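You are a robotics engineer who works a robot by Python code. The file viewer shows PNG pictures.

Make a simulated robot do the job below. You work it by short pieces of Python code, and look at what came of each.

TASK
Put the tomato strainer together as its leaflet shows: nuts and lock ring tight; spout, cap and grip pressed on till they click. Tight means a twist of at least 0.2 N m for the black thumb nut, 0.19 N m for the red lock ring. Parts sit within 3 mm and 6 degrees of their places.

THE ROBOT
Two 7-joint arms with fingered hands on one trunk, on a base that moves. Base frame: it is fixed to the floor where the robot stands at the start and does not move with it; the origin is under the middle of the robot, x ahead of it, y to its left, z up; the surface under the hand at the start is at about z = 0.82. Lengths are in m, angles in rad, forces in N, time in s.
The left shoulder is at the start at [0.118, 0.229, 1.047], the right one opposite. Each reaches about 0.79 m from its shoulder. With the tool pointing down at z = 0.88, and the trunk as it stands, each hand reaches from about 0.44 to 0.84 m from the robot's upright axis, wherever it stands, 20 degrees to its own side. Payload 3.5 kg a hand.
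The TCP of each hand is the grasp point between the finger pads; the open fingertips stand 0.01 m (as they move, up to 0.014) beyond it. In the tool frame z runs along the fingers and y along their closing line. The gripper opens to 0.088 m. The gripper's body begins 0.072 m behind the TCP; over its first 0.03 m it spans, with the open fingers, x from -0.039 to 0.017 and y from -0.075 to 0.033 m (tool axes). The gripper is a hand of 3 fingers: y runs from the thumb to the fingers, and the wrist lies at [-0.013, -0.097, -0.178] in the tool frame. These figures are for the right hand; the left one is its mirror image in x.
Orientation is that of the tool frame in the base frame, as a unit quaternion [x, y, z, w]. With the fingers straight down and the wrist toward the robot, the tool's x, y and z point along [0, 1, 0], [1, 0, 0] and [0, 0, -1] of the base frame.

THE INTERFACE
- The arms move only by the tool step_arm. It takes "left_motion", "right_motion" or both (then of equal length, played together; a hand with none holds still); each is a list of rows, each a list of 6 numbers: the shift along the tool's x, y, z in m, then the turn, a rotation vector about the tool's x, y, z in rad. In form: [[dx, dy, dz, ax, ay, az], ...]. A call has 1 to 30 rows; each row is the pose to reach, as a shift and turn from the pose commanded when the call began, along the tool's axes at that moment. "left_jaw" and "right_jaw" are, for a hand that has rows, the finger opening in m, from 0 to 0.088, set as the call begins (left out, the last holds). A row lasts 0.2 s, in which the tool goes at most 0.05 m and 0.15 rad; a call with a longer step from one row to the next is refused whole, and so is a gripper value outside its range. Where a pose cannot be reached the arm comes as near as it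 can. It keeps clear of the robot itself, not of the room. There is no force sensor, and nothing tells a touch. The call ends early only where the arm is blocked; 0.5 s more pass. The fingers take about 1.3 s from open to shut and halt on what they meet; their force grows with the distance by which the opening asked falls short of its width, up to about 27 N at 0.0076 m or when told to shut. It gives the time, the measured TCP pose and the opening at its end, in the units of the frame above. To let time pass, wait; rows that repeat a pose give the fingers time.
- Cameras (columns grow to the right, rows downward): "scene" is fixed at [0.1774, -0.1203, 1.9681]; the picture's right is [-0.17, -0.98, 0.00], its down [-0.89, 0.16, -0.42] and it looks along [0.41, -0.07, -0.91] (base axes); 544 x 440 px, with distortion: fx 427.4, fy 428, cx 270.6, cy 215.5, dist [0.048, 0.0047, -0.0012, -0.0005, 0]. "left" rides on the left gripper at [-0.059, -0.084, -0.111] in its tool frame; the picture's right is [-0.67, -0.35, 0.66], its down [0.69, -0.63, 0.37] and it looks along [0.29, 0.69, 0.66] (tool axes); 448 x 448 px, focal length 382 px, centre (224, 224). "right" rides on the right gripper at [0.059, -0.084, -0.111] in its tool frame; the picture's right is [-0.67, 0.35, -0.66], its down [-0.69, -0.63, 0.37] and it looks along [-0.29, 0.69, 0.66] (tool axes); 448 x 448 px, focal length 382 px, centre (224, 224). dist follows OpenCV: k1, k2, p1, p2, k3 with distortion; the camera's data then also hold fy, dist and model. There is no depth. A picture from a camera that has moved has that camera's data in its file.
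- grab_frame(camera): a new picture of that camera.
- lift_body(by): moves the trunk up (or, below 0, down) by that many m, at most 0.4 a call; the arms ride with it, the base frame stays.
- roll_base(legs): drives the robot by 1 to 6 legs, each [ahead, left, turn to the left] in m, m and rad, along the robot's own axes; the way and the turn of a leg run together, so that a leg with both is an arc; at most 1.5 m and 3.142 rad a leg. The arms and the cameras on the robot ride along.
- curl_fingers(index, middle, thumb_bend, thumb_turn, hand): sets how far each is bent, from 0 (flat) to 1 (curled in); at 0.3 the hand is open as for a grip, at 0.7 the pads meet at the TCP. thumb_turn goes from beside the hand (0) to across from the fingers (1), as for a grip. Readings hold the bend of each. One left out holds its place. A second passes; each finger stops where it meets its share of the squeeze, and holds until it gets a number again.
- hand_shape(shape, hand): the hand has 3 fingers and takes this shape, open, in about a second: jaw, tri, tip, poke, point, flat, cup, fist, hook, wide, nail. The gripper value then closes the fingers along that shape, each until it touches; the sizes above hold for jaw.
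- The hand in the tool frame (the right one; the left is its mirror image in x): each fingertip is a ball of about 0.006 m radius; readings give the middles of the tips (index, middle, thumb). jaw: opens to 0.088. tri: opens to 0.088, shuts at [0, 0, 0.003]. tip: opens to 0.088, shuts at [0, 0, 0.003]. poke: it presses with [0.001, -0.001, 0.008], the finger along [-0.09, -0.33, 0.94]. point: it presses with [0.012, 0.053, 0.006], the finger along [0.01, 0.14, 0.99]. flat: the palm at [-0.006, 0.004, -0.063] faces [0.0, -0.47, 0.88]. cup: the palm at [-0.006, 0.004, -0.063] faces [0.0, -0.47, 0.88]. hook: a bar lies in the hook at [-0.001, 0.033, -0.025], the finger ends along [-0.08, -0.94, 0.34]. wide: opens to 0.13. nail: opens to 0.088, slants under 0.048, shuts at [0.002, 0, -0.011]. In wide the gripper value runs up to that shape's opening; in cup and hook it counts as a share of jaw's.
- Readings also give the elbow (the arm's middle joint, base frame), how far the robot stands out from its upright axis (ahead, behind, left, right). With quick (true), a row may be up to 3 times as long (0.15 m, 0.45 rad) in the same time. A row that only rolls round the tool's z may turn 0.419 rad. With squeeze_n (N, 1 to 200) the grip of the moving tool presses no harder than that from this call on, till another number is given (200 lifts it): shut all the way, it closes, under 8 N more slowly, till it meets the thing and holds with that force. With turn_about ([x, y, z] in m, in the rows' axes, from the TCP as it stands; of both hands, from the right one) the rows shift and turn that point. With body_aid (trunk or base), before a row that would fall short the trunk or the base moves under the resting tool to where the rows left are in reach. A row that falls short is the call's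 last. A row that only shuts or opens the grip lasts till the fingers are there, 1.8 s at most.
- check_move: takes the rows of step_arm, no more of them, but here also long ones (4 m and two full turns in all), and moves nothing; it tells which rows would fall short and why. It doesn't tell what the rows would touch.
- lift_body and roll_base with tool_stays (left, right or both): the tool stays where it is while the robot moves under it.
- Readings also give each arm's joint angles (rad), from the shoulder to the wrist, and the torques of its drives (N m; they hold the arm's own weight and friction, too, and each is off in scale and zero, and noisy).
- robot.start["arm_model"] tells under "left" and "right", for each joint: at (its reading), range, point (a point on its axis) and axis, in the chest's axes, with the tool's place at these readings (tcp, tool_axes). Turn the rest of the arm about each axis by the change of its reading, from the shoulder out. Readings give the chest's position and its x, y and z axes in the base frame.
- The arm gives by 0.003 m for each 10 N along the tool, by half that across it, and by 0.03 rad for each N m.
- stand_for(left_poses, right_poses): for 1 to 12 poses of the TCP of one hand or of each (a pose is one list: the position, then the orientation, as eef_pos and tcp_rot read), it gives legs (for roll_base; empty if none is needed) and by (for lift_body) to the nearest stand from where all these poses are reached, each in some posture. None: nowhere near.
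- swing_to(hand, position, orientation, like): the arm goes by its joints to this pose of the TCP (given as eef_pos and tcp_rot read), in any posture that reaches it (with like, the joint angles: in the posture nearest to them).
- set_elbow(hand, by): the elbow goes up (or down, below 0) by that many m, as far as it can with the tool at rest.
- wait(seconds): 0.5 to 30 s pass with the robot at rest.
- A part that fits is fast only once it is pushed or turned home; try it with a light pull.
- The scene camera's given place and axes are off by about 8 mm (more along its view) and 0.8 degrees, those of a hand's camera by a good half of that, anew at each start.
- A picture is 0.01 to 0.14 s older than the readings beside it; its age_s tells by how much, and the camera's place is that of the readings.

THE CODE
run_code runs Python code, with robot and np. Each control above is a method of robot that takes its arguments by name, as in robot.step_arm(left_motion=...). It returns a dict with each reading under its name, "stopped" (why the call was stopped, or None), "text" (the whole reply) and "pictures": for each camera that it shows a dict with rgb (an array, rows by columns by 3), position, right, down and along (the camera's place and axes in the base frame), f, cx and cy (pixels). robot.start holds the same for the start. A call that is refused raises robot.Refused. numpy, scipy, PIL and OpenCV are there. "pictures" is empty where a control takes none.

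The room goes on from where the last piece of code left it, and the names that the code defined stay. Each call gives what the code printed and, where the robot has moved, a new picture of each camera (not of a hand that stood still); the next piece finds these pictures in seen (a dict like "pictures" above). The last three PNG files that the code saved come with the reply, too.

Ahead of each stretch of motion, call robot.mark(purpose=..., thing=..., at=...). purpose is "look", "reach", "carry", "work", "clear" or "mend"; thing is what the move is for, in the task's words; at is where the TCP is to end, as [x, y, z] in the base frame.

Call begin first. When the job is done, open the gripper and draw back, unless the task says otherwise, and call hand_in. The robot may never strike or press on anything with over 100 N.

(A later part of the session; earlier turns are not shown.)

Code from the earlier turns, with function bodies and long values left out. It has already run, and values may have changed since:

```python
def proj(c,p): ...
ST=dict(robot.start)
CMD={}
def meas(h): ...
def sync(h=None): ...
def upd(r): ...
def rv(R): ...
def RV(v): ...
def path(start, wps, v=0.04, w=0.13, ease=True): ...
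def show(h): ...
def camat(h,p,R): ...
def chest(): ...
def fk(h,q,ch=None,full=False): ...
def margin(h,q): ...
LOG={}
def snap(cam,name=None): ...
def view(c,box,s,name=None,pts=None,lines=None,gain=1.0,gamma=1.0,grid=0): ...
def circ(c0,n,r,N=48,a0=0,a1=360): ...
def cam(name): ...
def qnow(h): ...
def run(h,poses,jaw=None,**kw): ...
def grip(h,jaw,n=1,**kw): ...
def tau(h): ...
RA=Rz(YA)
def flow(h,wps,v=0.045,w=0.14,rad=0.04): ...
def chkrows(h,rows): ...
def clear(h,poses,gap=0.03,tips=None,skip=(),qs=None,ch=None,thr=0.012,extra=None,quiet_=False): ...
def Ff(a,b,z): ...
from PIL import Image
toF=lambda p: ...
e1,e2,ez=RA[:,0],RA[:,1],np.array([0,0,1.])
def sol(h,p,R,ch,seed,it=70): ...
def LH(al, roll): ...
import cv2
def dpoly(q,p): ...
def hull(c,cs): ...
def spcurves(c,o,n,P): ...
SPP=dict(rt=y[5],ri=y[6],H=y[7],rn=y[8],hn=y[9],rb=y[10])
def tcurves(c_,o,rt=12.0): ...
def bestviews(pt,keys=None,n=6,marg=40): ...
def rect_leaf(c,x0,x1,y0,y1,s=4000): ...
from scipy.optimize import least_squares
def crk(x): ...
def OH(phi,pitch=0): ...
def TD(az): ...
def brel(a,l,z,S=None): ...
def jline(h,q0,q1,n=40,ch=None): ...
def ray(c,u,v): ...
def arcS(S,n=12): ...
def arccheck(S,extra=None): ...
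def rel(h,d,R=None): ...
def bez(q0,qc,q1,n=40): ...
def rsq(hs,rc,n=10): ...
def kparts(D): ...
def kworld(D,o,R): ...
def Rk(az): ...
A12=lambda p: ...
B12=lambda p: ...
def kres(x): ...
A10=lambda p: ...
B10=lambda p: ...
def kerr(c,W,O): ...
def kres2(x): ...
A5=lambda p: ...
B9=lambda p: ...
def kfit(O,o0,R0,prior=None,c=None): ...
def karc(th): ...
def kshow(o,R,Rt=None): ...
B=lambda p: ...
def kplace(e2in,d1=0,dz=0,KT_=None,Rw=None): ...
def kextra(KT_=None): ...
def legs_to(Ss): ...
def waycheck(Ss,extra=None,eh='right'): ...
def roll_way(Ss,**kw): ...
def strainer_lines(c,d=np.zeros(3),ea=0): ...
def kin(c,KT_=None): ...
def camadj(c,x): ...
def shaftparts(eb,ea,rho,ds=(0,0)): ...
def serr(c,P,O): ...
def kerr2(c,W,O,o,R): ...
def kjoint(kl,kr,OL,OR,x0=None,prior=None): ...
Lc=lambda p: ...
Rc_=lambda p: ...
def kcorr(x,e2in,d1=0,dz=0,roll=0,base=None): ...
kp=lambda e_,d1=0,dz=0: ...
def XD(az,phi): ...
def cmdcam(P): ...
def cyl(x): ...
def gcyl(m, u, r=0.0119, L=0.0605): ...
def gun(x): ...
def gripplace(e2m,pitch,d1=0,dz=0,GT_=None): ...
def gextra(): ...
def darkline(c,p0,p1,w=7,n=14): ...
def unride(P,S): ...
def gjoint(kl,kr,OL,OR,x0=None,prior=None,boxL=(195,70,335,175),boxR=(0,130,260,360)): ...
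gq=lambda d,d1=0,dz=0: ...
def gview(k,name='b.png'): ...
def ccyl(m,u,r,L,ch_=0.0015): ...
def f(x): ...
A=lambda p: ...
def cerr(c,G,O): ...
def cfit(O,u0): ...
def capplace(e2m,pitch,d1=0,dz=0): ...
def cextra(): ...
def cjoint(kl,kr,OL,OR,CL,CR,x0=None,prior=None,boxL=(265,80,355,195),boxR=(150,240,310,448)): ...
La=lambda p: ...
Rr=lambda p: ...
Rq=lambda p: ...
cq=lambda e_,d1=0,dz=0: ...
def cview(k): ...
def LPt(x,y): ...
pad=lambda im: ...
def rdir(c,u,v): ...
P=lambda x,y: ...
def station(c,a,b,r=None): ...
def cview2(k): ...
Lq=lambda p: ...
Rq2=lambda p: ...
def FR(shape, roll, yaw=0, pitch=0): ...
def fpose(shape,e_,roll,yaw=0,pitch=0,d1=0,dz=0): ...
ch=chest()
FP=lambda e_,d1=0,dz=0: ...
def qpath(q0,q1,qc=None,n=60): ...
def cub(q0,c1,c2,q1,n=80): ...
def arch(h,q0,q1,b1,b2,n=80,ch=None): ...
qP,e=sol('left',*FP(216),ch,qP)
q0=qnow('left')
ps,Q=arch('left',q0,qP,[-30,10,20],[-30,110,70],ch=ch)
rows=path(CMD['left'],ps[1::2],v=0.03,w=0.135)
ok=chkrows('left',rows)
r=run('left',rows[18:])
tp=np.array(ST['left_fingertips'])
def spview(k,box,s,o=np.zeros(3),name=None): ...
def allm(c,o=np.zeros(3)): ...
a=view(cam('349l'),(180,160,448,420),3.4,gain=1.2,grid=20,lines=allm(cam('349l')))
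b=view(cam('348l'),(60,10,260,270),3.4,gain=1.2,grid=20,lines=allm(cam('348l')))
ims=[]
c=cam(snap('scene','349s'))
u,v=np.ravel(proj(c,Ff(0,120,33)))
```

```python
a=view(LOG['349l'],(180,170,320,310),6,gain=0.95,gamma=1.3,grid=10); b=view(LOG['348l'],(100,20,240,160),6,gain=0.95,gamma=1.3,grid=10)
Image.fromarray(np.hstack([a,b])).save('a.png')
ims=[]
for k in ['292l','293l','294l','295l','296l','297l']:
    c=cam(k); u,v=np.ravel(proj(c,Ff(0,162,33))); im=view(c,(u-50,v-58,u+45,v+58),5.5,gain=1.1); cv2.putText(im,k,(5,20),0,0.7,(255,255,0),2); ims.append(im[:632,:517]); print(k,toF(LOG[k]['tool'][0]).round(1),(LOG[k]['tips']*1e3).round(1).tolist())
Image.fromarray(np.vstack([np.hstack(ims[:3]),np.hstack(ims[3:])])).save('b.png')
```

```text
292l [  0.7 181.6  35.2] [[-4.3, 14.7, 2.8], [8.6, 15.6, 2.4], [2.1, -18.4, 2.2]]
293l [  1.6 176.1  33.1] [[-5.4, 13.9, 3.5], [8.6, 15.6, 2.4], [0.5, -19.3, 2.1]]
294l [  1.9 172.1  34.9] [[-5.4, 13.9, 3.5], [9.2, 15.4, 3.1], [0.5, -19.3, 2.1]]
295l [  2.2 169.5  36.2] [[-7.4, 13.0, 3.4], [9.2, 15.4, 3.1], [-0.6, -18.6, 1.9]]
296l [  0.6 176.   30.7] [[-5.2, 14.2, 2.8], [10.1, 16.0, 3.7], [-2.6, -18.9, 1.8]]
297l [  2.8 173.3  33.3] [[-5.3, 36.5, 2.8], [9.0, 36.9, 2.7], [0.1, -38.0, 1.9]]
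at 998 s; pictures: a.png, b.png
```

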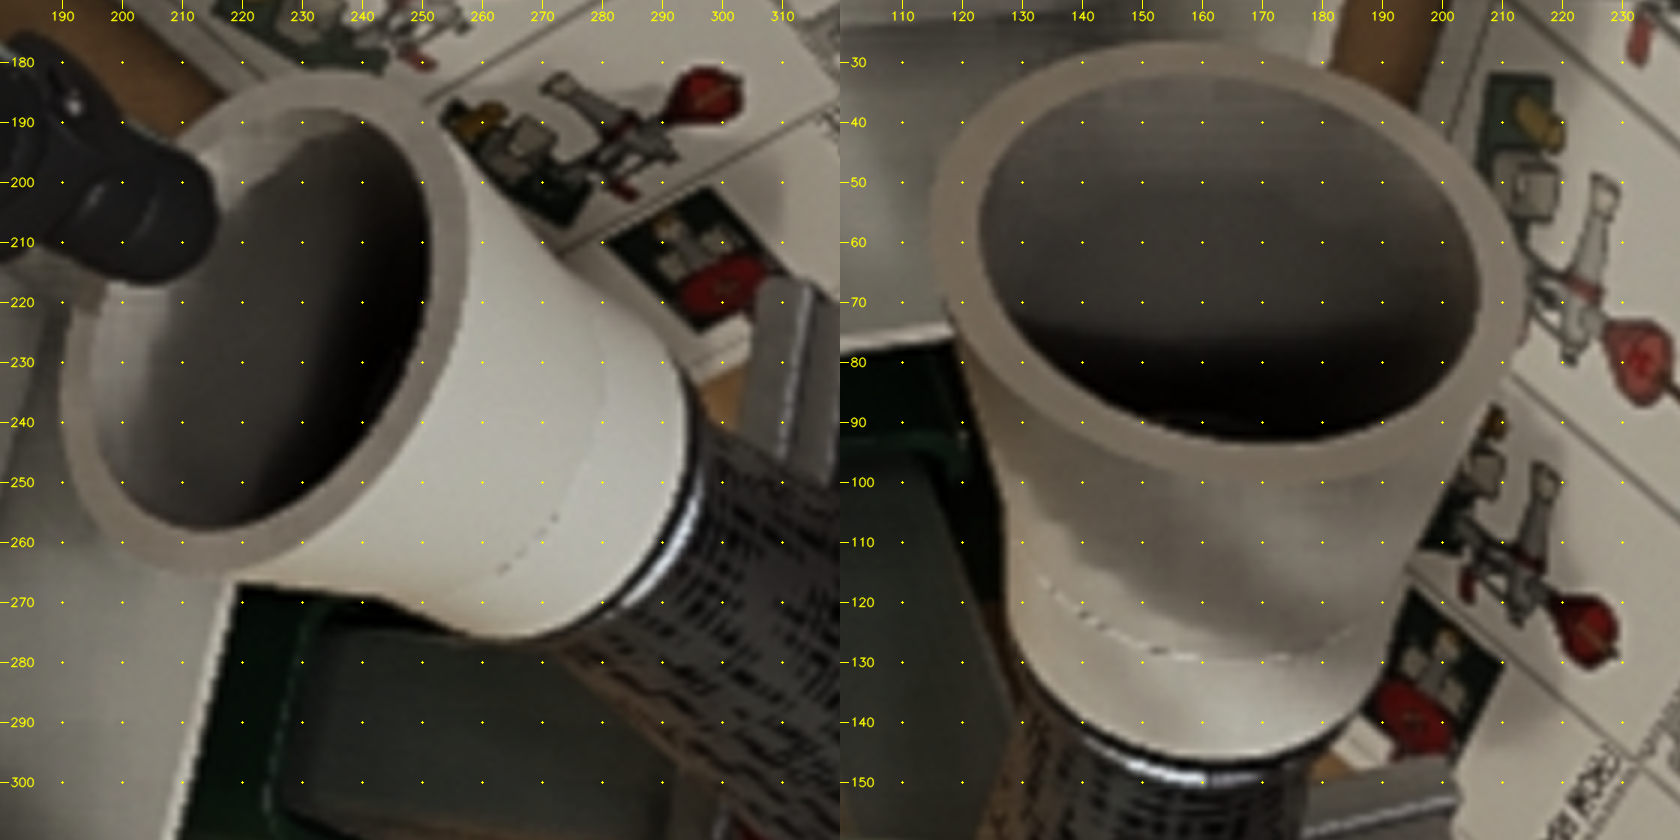

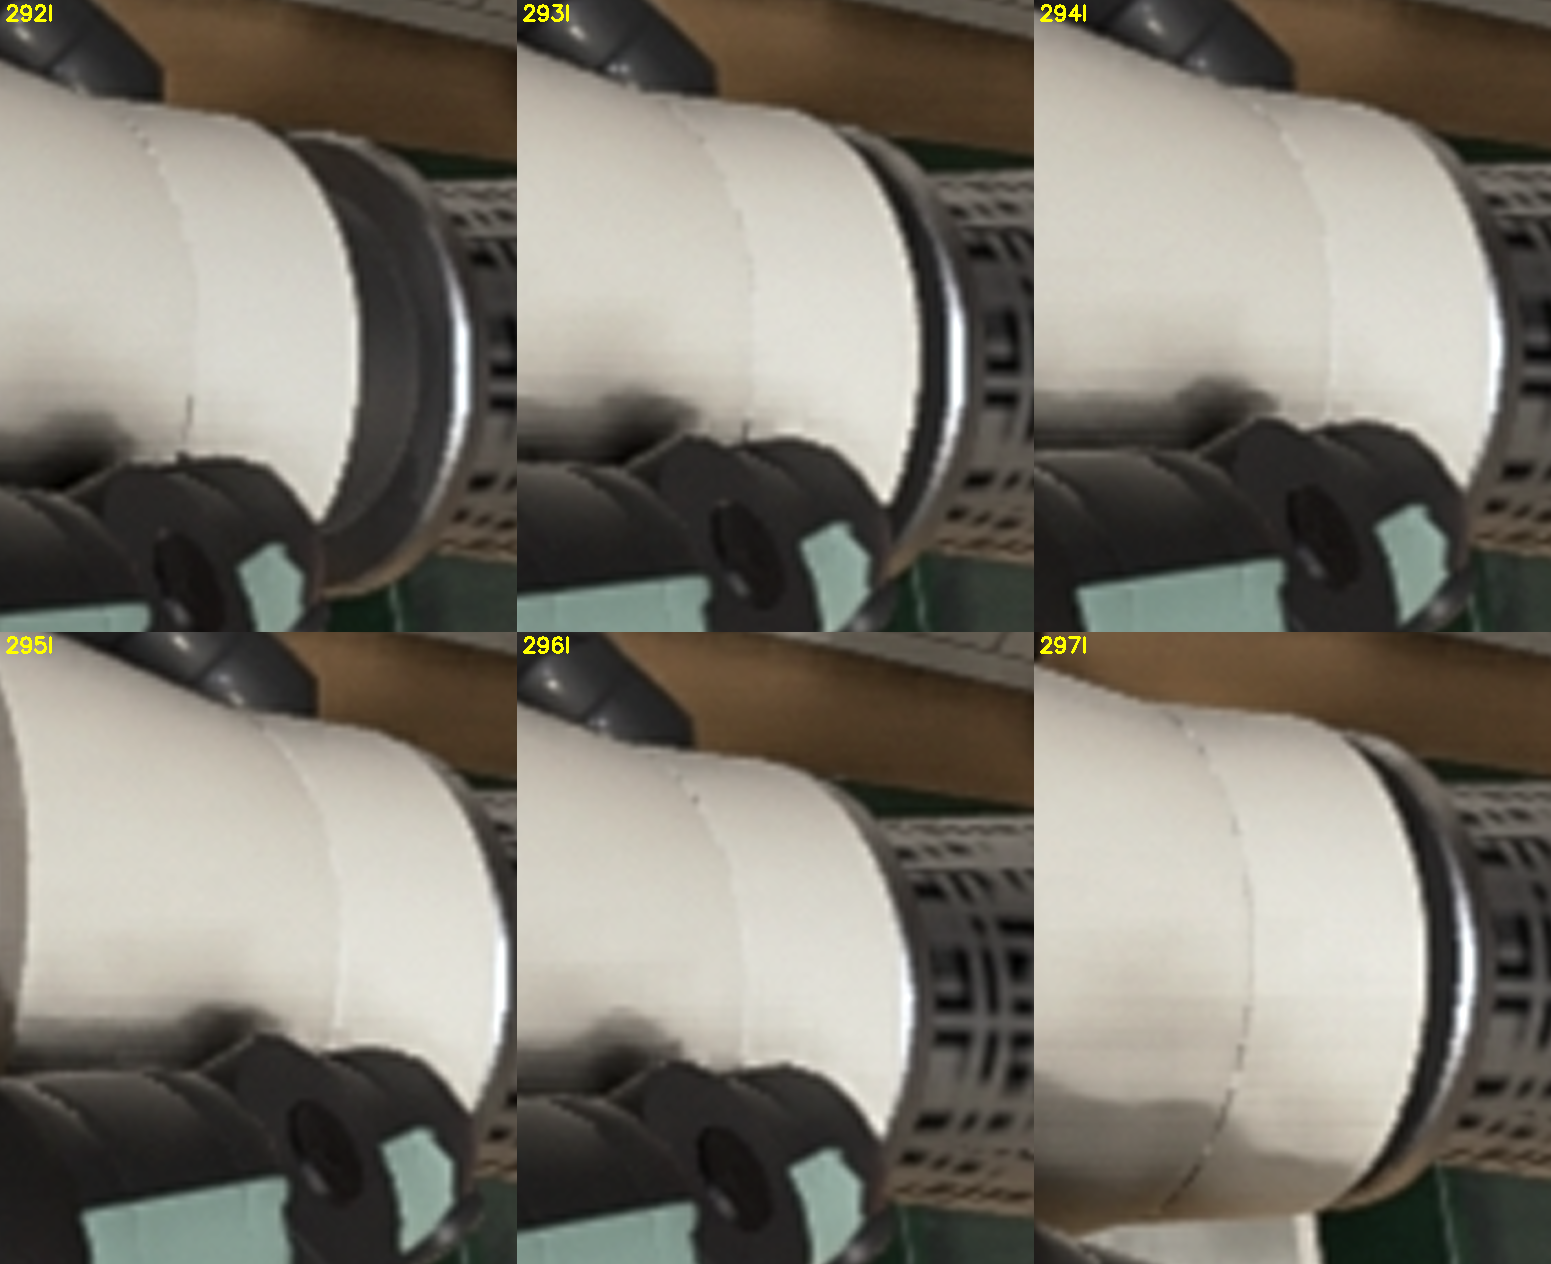

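```python
P6=lambda p,x0,y0,xo=0,s=6:np.array([[x0-0.5+(x-xo+0.5)/s,y0-0.5+(y+0.5)/s] for x,y in p])
O349={k:P6(v,180,170) for k,v in dict(top=[(340,68),(420,95),(455,150),(470,240),(455,330),(410,430),(340,515),(280,555),(200,575),(120,545),(75,480),(60,390),(75,315),(200,128),(270,82)],
 inn=[(330,107),(390,125),(425,190),(430,260),(410,360),(350,455),(280,508),(205,527),(140,505),(100,450),(90,385),(100,320),(235,148),(280,118)],
 cone=[(450,130),(500,190),(555,252),(250,586),(320,594),(375,598)],neck=[(590,282),(640,320),(420,616),(460,632),(678,372),(690,420),(680,490),(645,555),(600,605),(550,632),(505,640)],gr=[(557,518),(540,541),(515,565),(502,572),(606,380)],
 bead=[(708,480),(695,535),(660,585),(620,618)],scr=[(725,428),(790,470),(835,495),(560,645),(640,720),(715,790)]).items()}
O349['ring']=P6([(545,345),(620,375),(672,440),(686,500),(650,575),(570,603),(480,580),(425,520)],180,160,0,3.4)
O349['inl']=P6([(850,440),(864,520),(848,630),(833,570)],180,160,0,3.4)
O348={k:P6(v,100,20,840) for k,v in dict(top=[(1170,42),(1080,57),(1000,100),(945,170),(932,235),(955,315),(1020,392),(1130,452),(1260,480),(1380,465),(1470,415),(1520,340),(1526,290),(1495,195),(1420,118),(1300,60)],
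 inn=[(1180,73),(1090,90),(1015,140),(980,205),(990,280),(1040,350),(1140,412),(1280,441),(1390,422),(1460,365),(1480,295),(1450,205),(1370,130),(1280,88)],
 cone=[(960,350),(980,430),(1002,510),(1497,395),(1460,465),(1422,545)],neck=[(1004,560),(1006,620),(1408,590),(1396,640),(1020,662),(1070,715),(1140,750),(1215,762),(1290,752),(1350,715),(1380,680)],gr=[(1045,582),(1085,618),(1120,638),(1160,651),(1220,657),(1280,657),(1350,635)],
 bead=[(1085,742),(1140,775),(1215,790),(1290,775),(1330,755)],scr=[(1012,690),(995,760),(975,830),(1305,790),(1302,830)]).items()}
O348['ring']=P6([(1057,680),(1075,740),(1130,782),(1200,793),(1270,770),(1305,715)],60,10,911,3.4)
def spmod(c,x):
    ax=RA@np.array([np.radians(x[8]),1,np.radians(x[9])]); ax/=np.linalg.norm(ax); b0=Ff(x[5],157.5+x[6],33+x[7]); C=lambda e_,r_:circ(b0+ax*(e_-157.5)*1e-3,ax,r_*1e-3,N=96)
    n=RA@np.array([np.radians(x[3]),1,np.radians(x[4])]); n/=np.linalg.norm(n); o=b0+RA@x[:3]*1e-3
    K=spcurves(c,o,-n,SPP); K['bead']=hull(c,[C(157.5,15.3),C(156.8,16),C(155,16)]); K['scr']=hull(c,[C(58,22.8),C(155.5,12.1)]); K['ring']=hull(c,[C(50,29.5),C(30,29.5)])
    K['inl']=proj(c,circ(b0+ax*-0.1575+ez*0.057,ez,0.0217,N=96)); K['bore']=proj(c,C(171.5,9)); return K,b0,ax,o,n
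def spfit(obs,x0=None):
    ks=list(obs); cs=[cam(k) for k in ks]
    def f(x):
        o=[]
        for i,(k,c) in enumerate(zip(ks,cs)):
            cc=camadj(c,x[10+6*i:16+6*i]); K=spmod(cc,x)[0]
            o+=[dpoly(K[n],p) for n,p in obs[k].items()]+[x[10+6*i:13+6*i]*(0.4 if i else 3),x[13+6*i:16+6*i]*1.5]
        return np.r_[np.concatenate(o),x[8:10]*0.3,x[[0,2]]*0.2]
    r=least_squares(f,np.zeros(10+6*len(ks)) if x0 is None else x0,loss='soft_l1',f_scale=0.6); x=r.x; sd=np.sqrt(np.diag(np.linalg.inv(r.jac.T@r.jac)))*0.4
    print('rms %.2f'%r.fun.std(),'spout face - bead',x[:3].round(1),sd[:3].round(1),'spout axis',x[3:5].round(1),sd[3:5].round(1),'bead off',x[5:8].round(1),'screen axis',x[8:10].round(1),sd[8:10].round(1)); print(x[10:].round(1)); return x
x0=np.zeros(22); x0[4]=-8; x0[7]=-2
xs=spfit({'349l':O349,'348l':O348},x0)
ims=[]
for i,(k,box) in enumerate((('349l',(180,170,320,310)),('348l',(100,20,240,160)))):
    K=spmod(camadj(cam(k),xs[10+6*i:16+6*i]),xs)[0]; ims.append(view(LOG[k],box,6,gain=1.0,lines=[(v,0 if n in('top','inn','cone','neck','gr') else 1) for n,v in K.items()]))
Image.fromarray(np.hstack(ims)).save('a.png')
```

```text
rms 0.73 spout face - bead [-0.2  3.   0.6] [0.5 1.4 0.7] spout axis [-1.2 -6.9] [0.2 0.2] bead off [-1.   1.1 -1.3] screen axis [ 0.5 -0.8] [0.3 0.3]
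[-0.   0.  -0.  -0.2 -0.2 -0.1  0.6 -0.8  0.6  0.2 -0.2  0.1]
at 998 s; pictures: a.png
```

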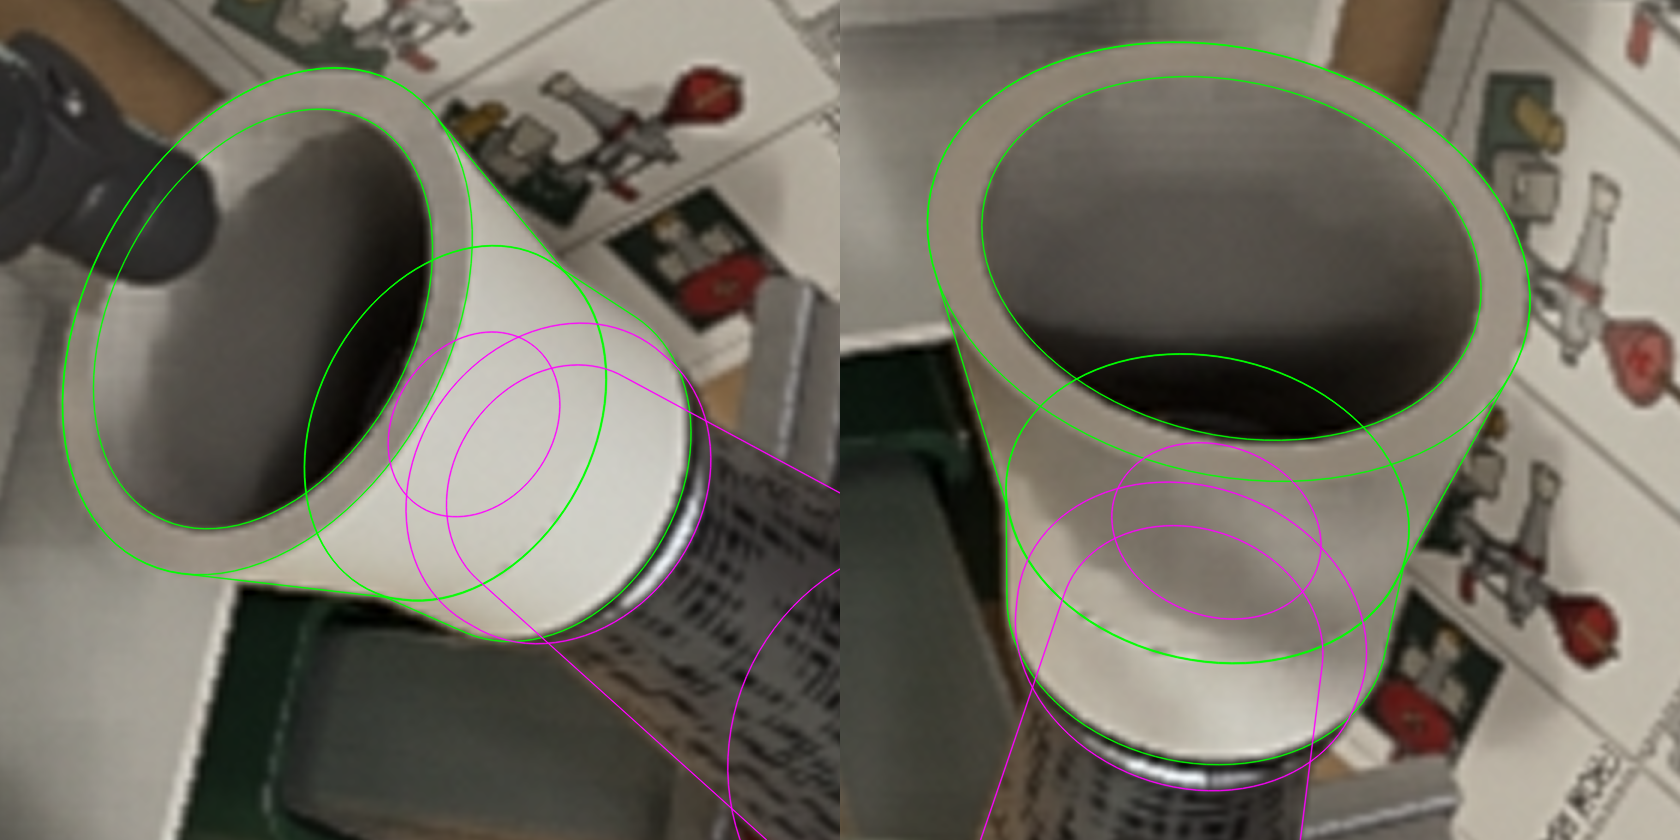

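```python
ims=[]
for k in ['322l','323l','324l','325l','326l','327l','328l','329l']:
    c=cam(k); u,v=np.ravel(proj(c,Ff(0,-68,-62))); im=view(c,(u-28,v-28,u+28,v+28),7.4,gain=1.7,gamma=0.85); cv2.putText(im,k,(5,20),0,0.7,(255,255,0),2); ims.append(im[:405,:405]); print(k,toF(LOG[k[:-1]+'r']['tool'][0]).round(1),(LOG[k[:-1]+'r']['tips']*1e3).round(1).tolist())
Image.fromarray(np.vstack([np.hstack(ims[:4]),np.hstack(ims[4:])])).save('a.png')
ims=[]
for k in ['322r','323r','324r','325r','326r','327r','328r','329r','330r','337r','342r','345r']:
    c=cam(k); u,v=np.ravel(proj(c,Ff(0,-68,-62))); im=view(c,(u-45,v-45,u+45,v+45),4.6,gain=1.7,gamma=0.85); cv2.putText(im,k,(5,20),0,0.7,(255,255,0),2); ims.append(im[:405,:405])
Image.fromarray(np.vstack([np.hstack(ims[i:i+4]) for i in (0,4,8)])).save('b.png')
```

```text
322l [  -1.  -130.1  -59.6] [[0.4, 12.6, 3.3], [-6.6, -2.0, -49.3], [1.8, -16.8, 2.9]]
323l [  -0.1 -107.3  -58.3] [[-0.4, 12.0, 4.0], [-6.6, -2.0, -49.3], [0.1, -16.0, 1.6]]
324l [  -0.2 -103.2  -61.5] [[-0.4, 12.0, 4.0], [-6.6, -2.0, -49.3], [0.1, -16.0, 1.6]]
325l [  0.  -97.8 -62.9] [[-0.4, 12.0, 4.0], [-6.6, -2.0, -49.3], [-1.0, -15.3, 2.4]]
326l [ -0.2 -95.2 -62.8] [[-0.1, 13.1, 3.4], [-6.6, -2.0, -49.3], [-1.7, -15.2, 1.6]]
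327l [  -0.1 -112.8  -59.9] [[-0.1, 13.1, 3.4], [-6.6, -2.0, -49.3], [0.0, -15.8, 1.6]]
328l [   0.2 -105.6  -60.2] [[-0.1, 13.1, 3.4], [-6.6, -2.0, -49.3], [0.0, -15.8, 1.6]]
329l [   0.5 -104.2  -58.1] [[-0.3, 11.9, 3.7], [-6.6, -2.0, -49.3], [0.0, -15.8, 1.6]]
at 998 s; pictures: a.png, b.png
```

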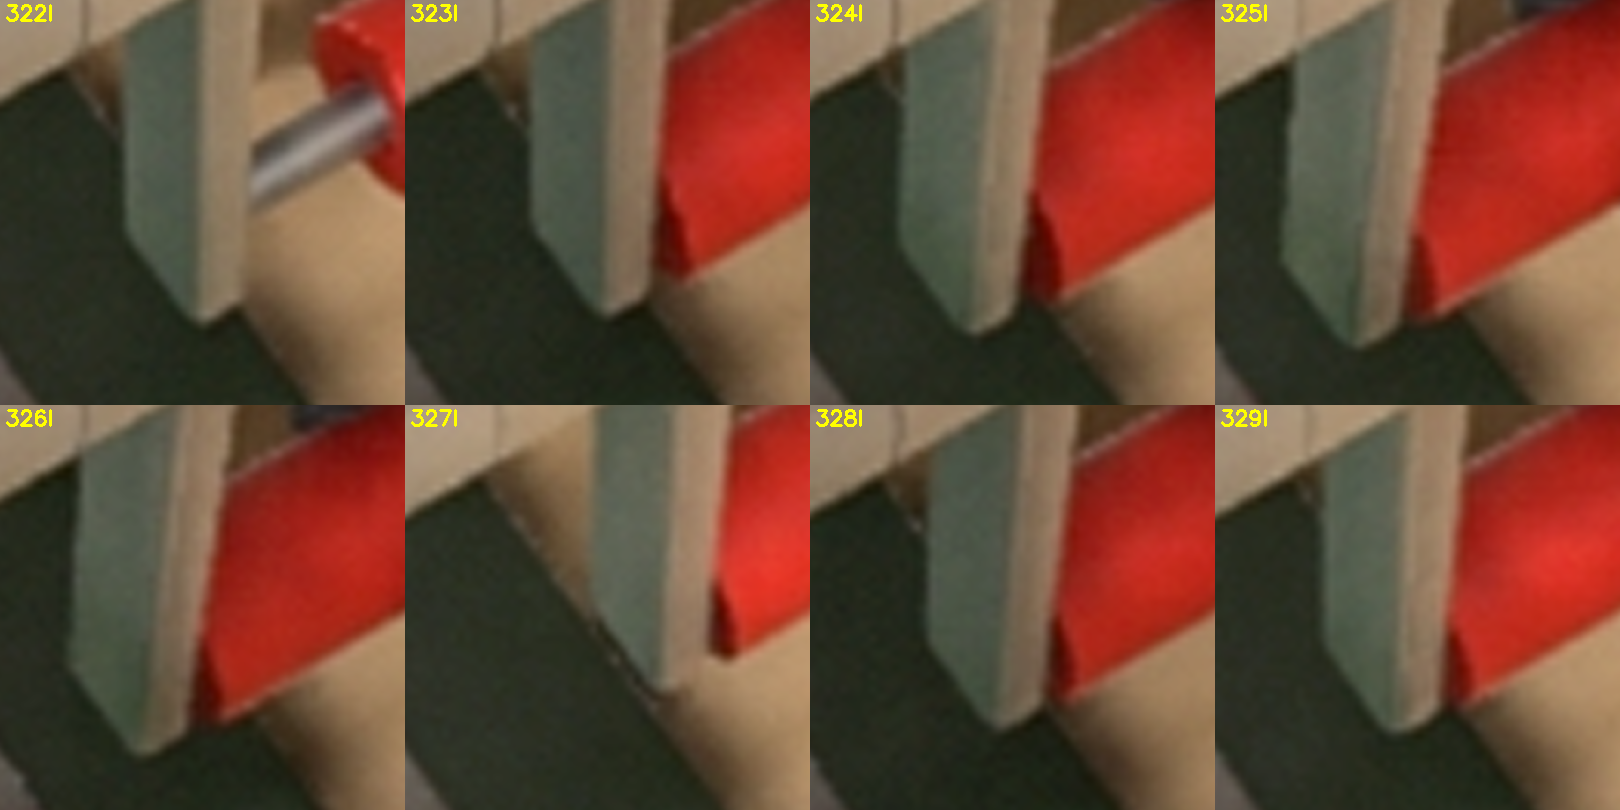

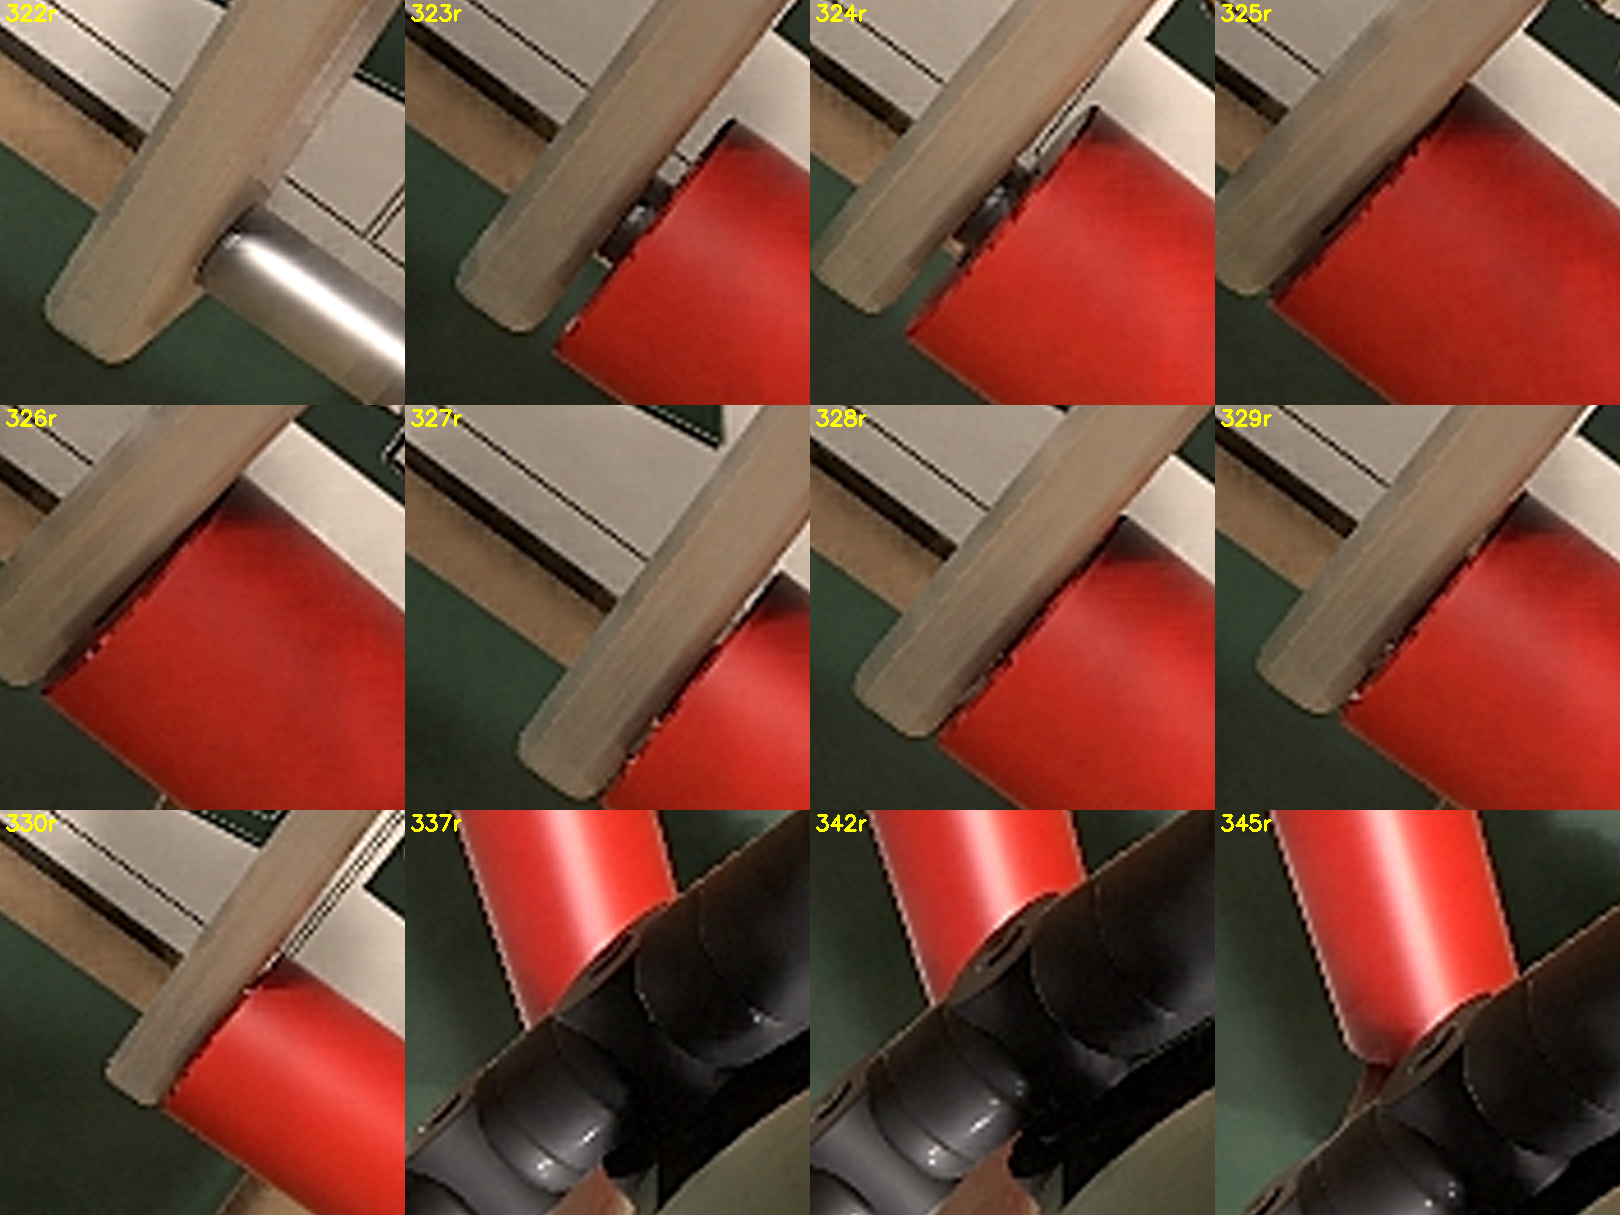

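```python
ks=['290r','292r','293r','294r','295r','296r','297r']
for k in ks: print(k,toF(LOG[k]['position']).round(1))
a=view(LOG['292r'],(0,0,448,448),2,gain=1.3,grid=40); b=view(LOG['297r'],(0,0,448,448),2,gain=1.3,grid=40)
Image.fromarray(np.hstack([a,b])).save('a.png')
```

```text
290r [-328.7  -57.8   35.5]
292r [-328.5  -58.    35.1]
293r [-328.6  -57.9   35.1]
294r [-327.6  -59.1   35.2]
295r [-329.   -57.    36.4]
296r [-328.3  -59.9   34.6]
297r [-328.7  -58.2   35.1]
at 998 s; pictures: a.png
```

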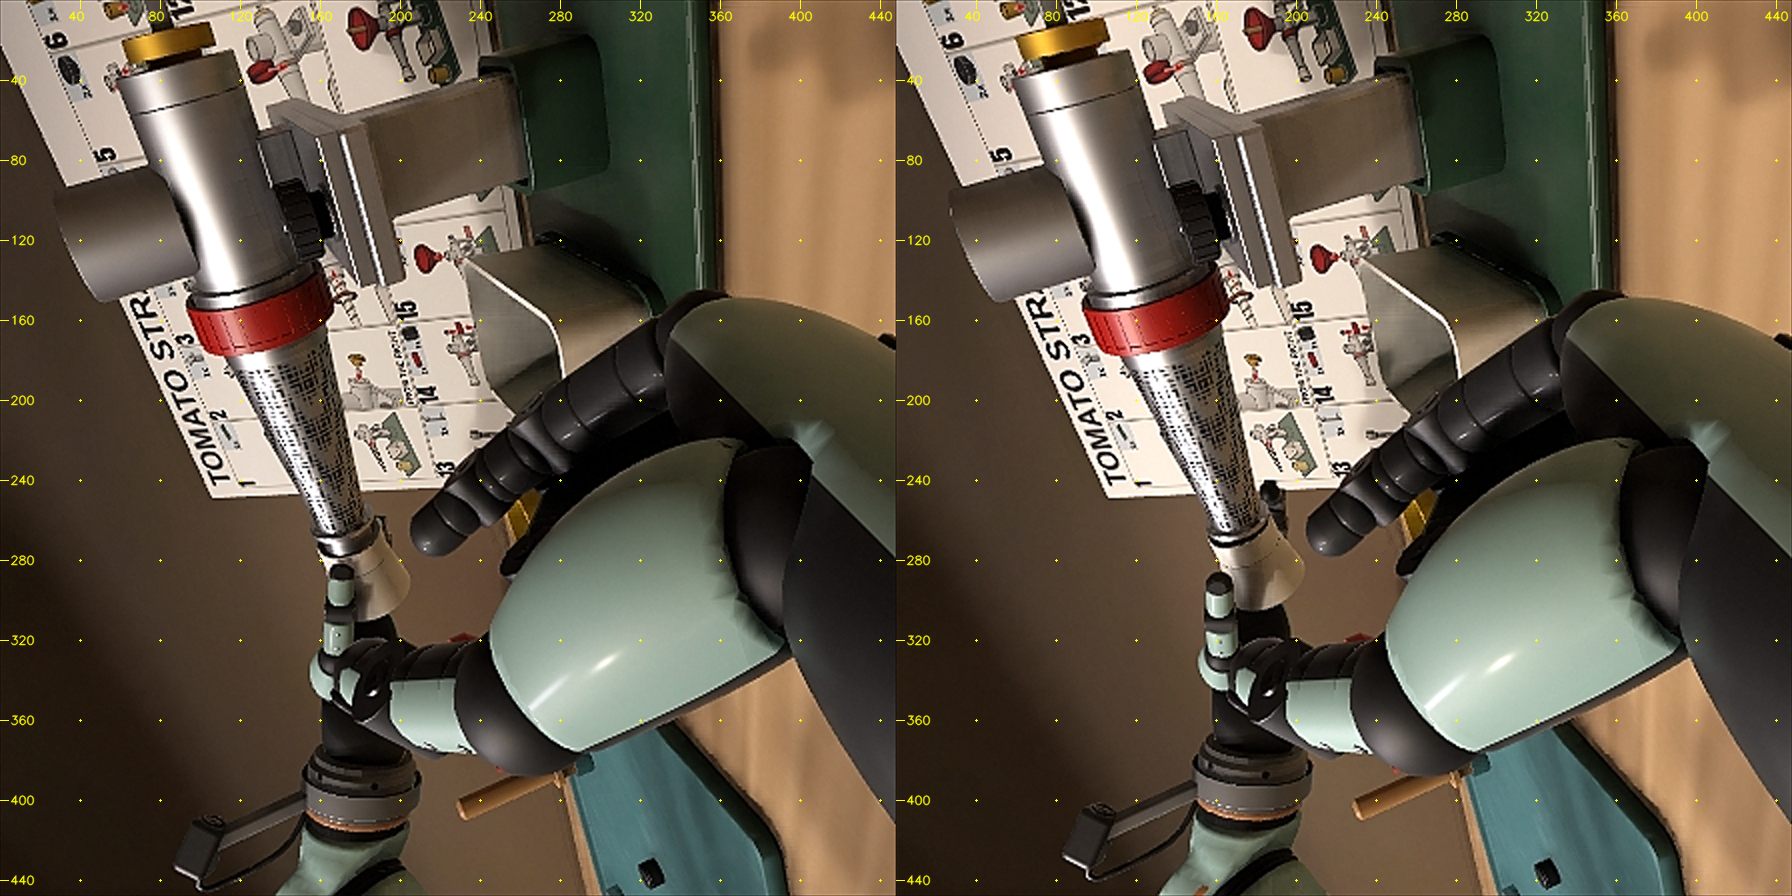

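```python
ks=['290r','292r','293r','294r','295r','296r','297r']
ims=[]
for k in ks[1:]:
    im=view(LOG[k],(145,245,215,320),8,gain=1.4,gamma=0.85,grid=10); cv2.putText(im,k,(400,590),0,0.9,(255,255,0),2); ims.append(im)
Image.fromarray(np.vstack([np.hstack(ims[:3]),np.hstack(ims[3:])])).save('a.png')
def shiftf(k0,k1,box):
    g=lambda k:cv2.cvtColor(LOG[k]['rgb'],cv2.COLOR_RGB2GRAY).astype(np.float32); x0,y0,x1,y1=box
    W=np.array([[1,0,x0],[0,1,y0]],np.float32); A=g(k0)[y0:y1,x0:x1]; B=g(k1)
    m=cv2.matchTemplate(B[max(y0-12,0):y1+12,max(x0-12,0):x1+12],A,cv2.TM_CCOEFF_NORMED); j,i=np.unravel_index(m.argmax(),m.shape); W[0,2]=max(x0-12,0)+i; W[1,2]=max(y0-12,0)+j
    try: _,W=cv2.findTransformECC(A,B,W,cv2.MOTION_TRANSLATION,(3,60,1e-5),None,1)
    except Exception as e: pass
    return np.array([W[0,2]-x0,W[1,2]-y0])
for k in ks: print(k,{n:shiftf('292r',k,b).round(1).tolist() for n,b in dict(leaf=(90,200,115,240),socket=(262,20,310,100),ring=(95,145,150,180),back=(58,36,125,62),flange=(60,8,112,34),tip=(155,230,182,268)).items()})
```

```text
290r {'leaf': [0.4000000059604645, -0.5], 'socket': [0.8999999761581421, 0.20000000298023224], 'ring': [0.5, -0.5], 'back': [0.699999988079071, -0.4000000059604645], 'flange': [0.699999988079071, -0.20000000298023224], 'tip': [0.5, -0.5]}
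292r {'leaf': [0.0, 0.0], 'socket': [0.0, 0.0], 'ring': [0.0, 0.0], 'back': [0.0, 0.0], 'flange': [0.0, 0.0], 'tip': [0.0, 0.0]}
293r {'leaf': [0.0, -0.10000000149011612], 'socket': [0.0, -0.20000000298023224], 'ring': [0.0, -0.10000000149011612], 'back': [0.0, -0.10000000149011612], 'flange': [-0.10000000149011612, -0.30000001192092896], 'tip': [0.0, -0.30000001192092896]}
294r {'leaf': [-0.30000001192092896, -0.30000001192092896], 'socket': [0.10000000149011612, -1.7000000476837158], 'ring': [-0.800000011920929, -2.0], 'back': [-0.5, -2.799999952316284], 'flange': [-0.800000011920929, -3.200000047683716], 'tip': [-1.100000023841858, -1.5]}
295r {'leaf': [-0.4000000059604645, -0.8999999761581421], 'socket': [0.20000000298023224, -2.700000047683716], 'ring': [-2.4000000953674316, -4.599999904632568], 'back': [5.800000190734863, 12.300000190734863], 'flange': [-1.0, -7.0], 'tip': [-3.299999952316284, -3.200000047683716]}
296r {'leaf': [0.4000000059604645, 0.800000011920929], 'socket': [-0.30000001192092896, 2.5999999046325684], 'ring': [2.200000047683716, 4.800000190734863], 'back': [0.5, 6.900000095367432], 'flange': [-0.800000011920929, 5.400000095367432], 'tip': [2.700000047683716, 2.4000000953674316]}
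297r {'leaf': [0.0, 0.0], 'socket': [0.0, 0.0], 'ring': [0.0, 0.0], 'back': [-0.0, 0.10000000149011612], 'flange': [-0.5, -1.2000000476837158], 'tip': [-0.5, -0.699999988079071]}
at 998 s; pictures: a.png
```

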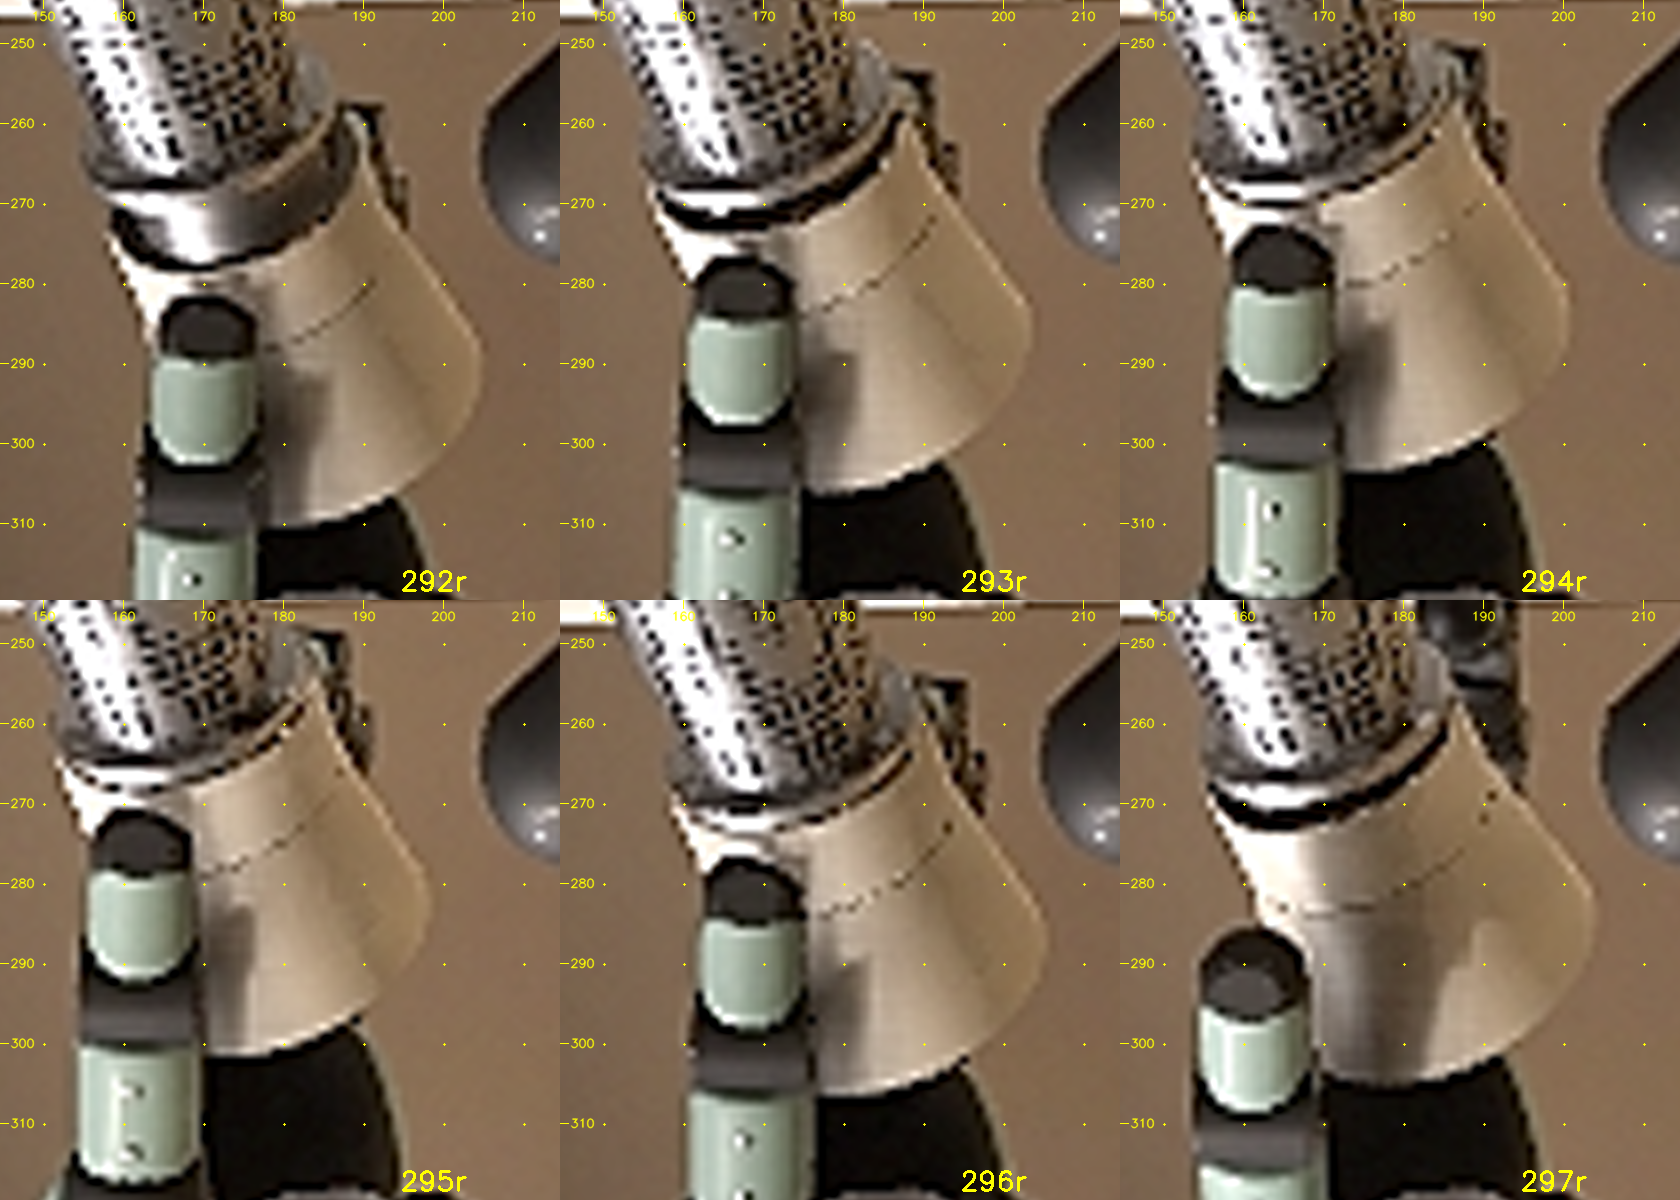

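```python
K,b0,axs,o_sp,n_sp=spmod(cam('349l'),xs); print('face',toF(o_sp).round(1),'bead',toF(b0).round(1))
ch=chest(); q0=qnow('left')
def spgrip(R,back=0):
    return (o_sp+n_sp*(0.0125+back*1e-3)+R@np.array([-0.001,0.0017,0]),R)
for al,roll,yaw in [(0,-45,0),(0,-60,0),(0,-60,6),(0,-75,0),(-8,-60,0),(8,-60,0)]:
    R=RV(ez*np.radians(yaw))@RV(e1*np.radians(-3))@LH(al,roll); P=spgrip(R); q,e=sol('left',*P,ch,q0)
    print(al,roll,yaw,'turn %.0f'%np.degrees(np.linalg.norm(rv(meas('left')[1].T@R))),q.round(2),'margin %.2f'%margin('left',q).min(),toF(fk('left',q,ch,True)[2][3]).round(0),'z',(RA.T@R[:,2]).round(2),'cam',toF(camat('left',*P)['position']).round(0))
print((RA.T@n_sp).round(3),'tau',tau('left'))
```

```text
face [ -1.2 161.6  32.3] bead [ -1.  158.6  31.7]
0 -45 0 turn 4 [ 2.29  0.9  -1.9   1.97  0.45 -0.59 -1.99] margin 0.54 [-88. 614. 208.] z [ 0.   -1.    0.05] cam [-10. 286. 123.]
0 -60 0 turn 15 [ 2.21  0.88 -1.85  2.01  0.32 -0.84 -2.02] margin 0.50 [-78. 612. 187.] z [ 0.   -1.    0.05] cam [-35. 286. 118.]
0 -60 6 turn 16 [ 2.2   0.85 -1.82  2.04  0.47 -1.03 -2.01] margin 0.48 [-77. 601. 184.] z [ 0.1  -0.99  0.05] cam [-46. 282. 118.]
0 -75 0 turn 30 [ 2.15  0.85 -1.85  2.02  0.17 -1.04 -2.05] margin 0.49 [-72. 606. 170.] z [ 0.   -1.    0.05] cam [-58. 285. 106.]
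-8 -60 0 turn 19 [ 2.34  0.88 -1.97  1.98  0.37 -0.64 -2.14] margin 0.54 [-93. 608. 219.] z [-0.07 -1.   -0.07] cam [-28. 277. 131.]
8 -60 0 turn 15 [ 2.1   0.86 -1.78  2.03  0.26 -1.03 -1.89] margin 0.48 [-69. 609. 159.] z [ 0.07 -0.98  0.17] cam [-43. 293. 104.]
[-0.021  0.993 -0.12 ] tau [11.39  2.05  4.23 -2.31 -0.34 -0.38 -0.06]
at 998 s; pictures: none, as the robot has not moved
```

```python
RS=RV(e1*np.radians(-3))@LH(0,-48)
off=CMD['left'][0]-LOG['349l']['tool'][0]
sg=lambda back:(spgrip(RS,back)[0]+off,RS)
robot.mark(purpose='mend',thing='spout',at=sg(0)[0].round(4).tolist())
r=upd(robot.hand_shape(shape='jaw',hand='left')); print(ST['left_fingertips'])
rows=flow('left',[sg(40),sg(0)],v=0.014,rad=0.01)
clear('left',rows,gap=0.064,skip=('auger',))
r=run('left',rows,jaw=0.064); show('left'); print(toF(meas('left')[0]).round(1),ST['left_fingertips'])
c=snap('left','350l'); snap('right','350r'); p,R=meas('left')
K=spmod(cam('350l'),xs)[0]; view(c,(100,140,380,420),3.2,'a.png',gain=1.1,lines=[(v,0 if n in('top','inn','cone','neck','gr') else 1) for n,v in K.items()],pts=proj(cam('350l'),np.array(ST['left_fingertips'])@R.T+p))
```

```text
[[-0.0049, 0.0474, 0.0033], [0.009, 0.0428, 0.0038], [0.0002, -0.0499, 0.0014]]
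clear: [(7.0, 'spout', 6, 'thumbtip')]
left t 1000.9 pos [ 0.592  -0.4945  0.989 ] err [-0.2024 -0.2369 -1.5435] rot err [-0.0268  0.1956  0.0984] gap 0.0628 
   q [2.428, 0.848, -2.079, 1.988, 0.243, -0.614, -1.707] tau [13.29, 2.83, 4.71, -2.52, -0.23, -0.46, -0.02]
[  0.4 175.1  32. ] [[-0.0051, 0.0371, 0.0029], [0.0092, 0.0384, 0.0032], [0.0004, -0.0376, 0.0023]]
at 1001 s; pictures: scene, left, a.png
```

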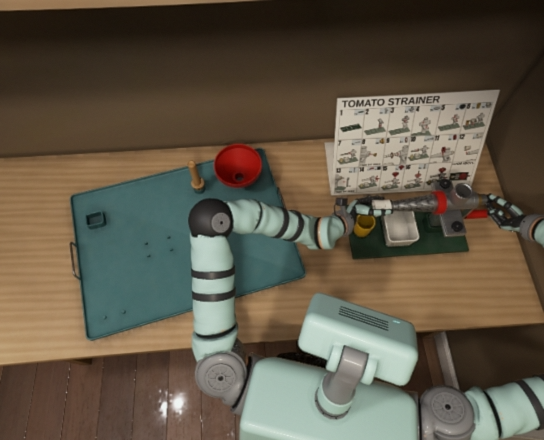

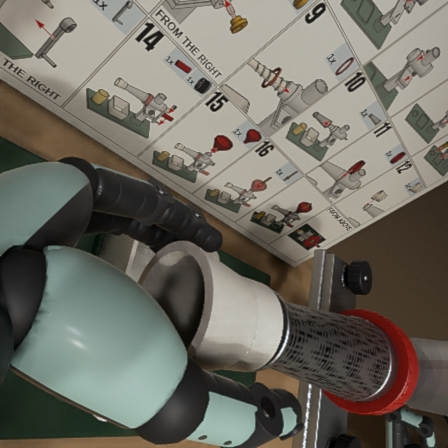

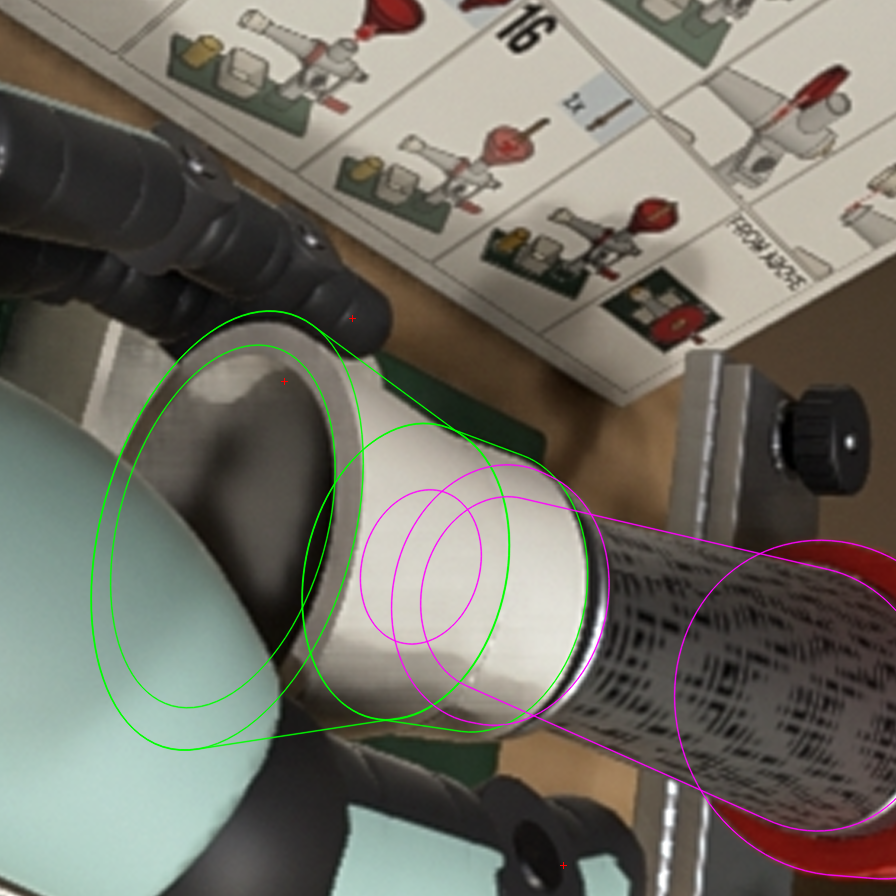

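```python
want=spgrip(RS,0)[0]+RS@np.array([0.0007,-0.0006,0.0004]); d=want-meas('left')[0]; print((RA.T@d*1e3).round(1))
G0=(CMD['left'][0]+d*0.8,RS)
r=run('left',[G0],jaw=0.04); r=grip('left',0.0,squeeze_n=15); tl=tau('left'); tr=tau('right')
def sview(k):
    c=snap('left',k+'l'); cr=snap('right',k+'r'); a=view(c,(200,250,340,390),6,gain=1.1,grid=10); b=view(cr,(150,250,300,418),5,gain=1.8,gamma=0.8,grid=20); Image.fromarray(np.hstack([a,b])).save('b.png')
sview('351')
```

```text
[-0.9 -1.5 -1.7]
left t 1002.9 pos [ 0.5906 -0.4959  0.9872] err [-0.774  -0.5162 -1.9823] rot err [0.0028 0.1178 0.0282] gap 0.0307 
   q [2.426, 0.841, -2.077, 1.988, 0.246, -0.623, -1.703] tau [13.48, 3.56, 4.93, -2.66, -0.26, -0.39, -0.05]
tips [[-0.0051, 0.0202, 0.0028], [0.0088, 0.017, 0.0021], [0.0005, -0.0249, 0.002]] bend [0.57, 0.6, 0.55, 1.0]
at 1003 s; pictures: scene, left, b.png
```

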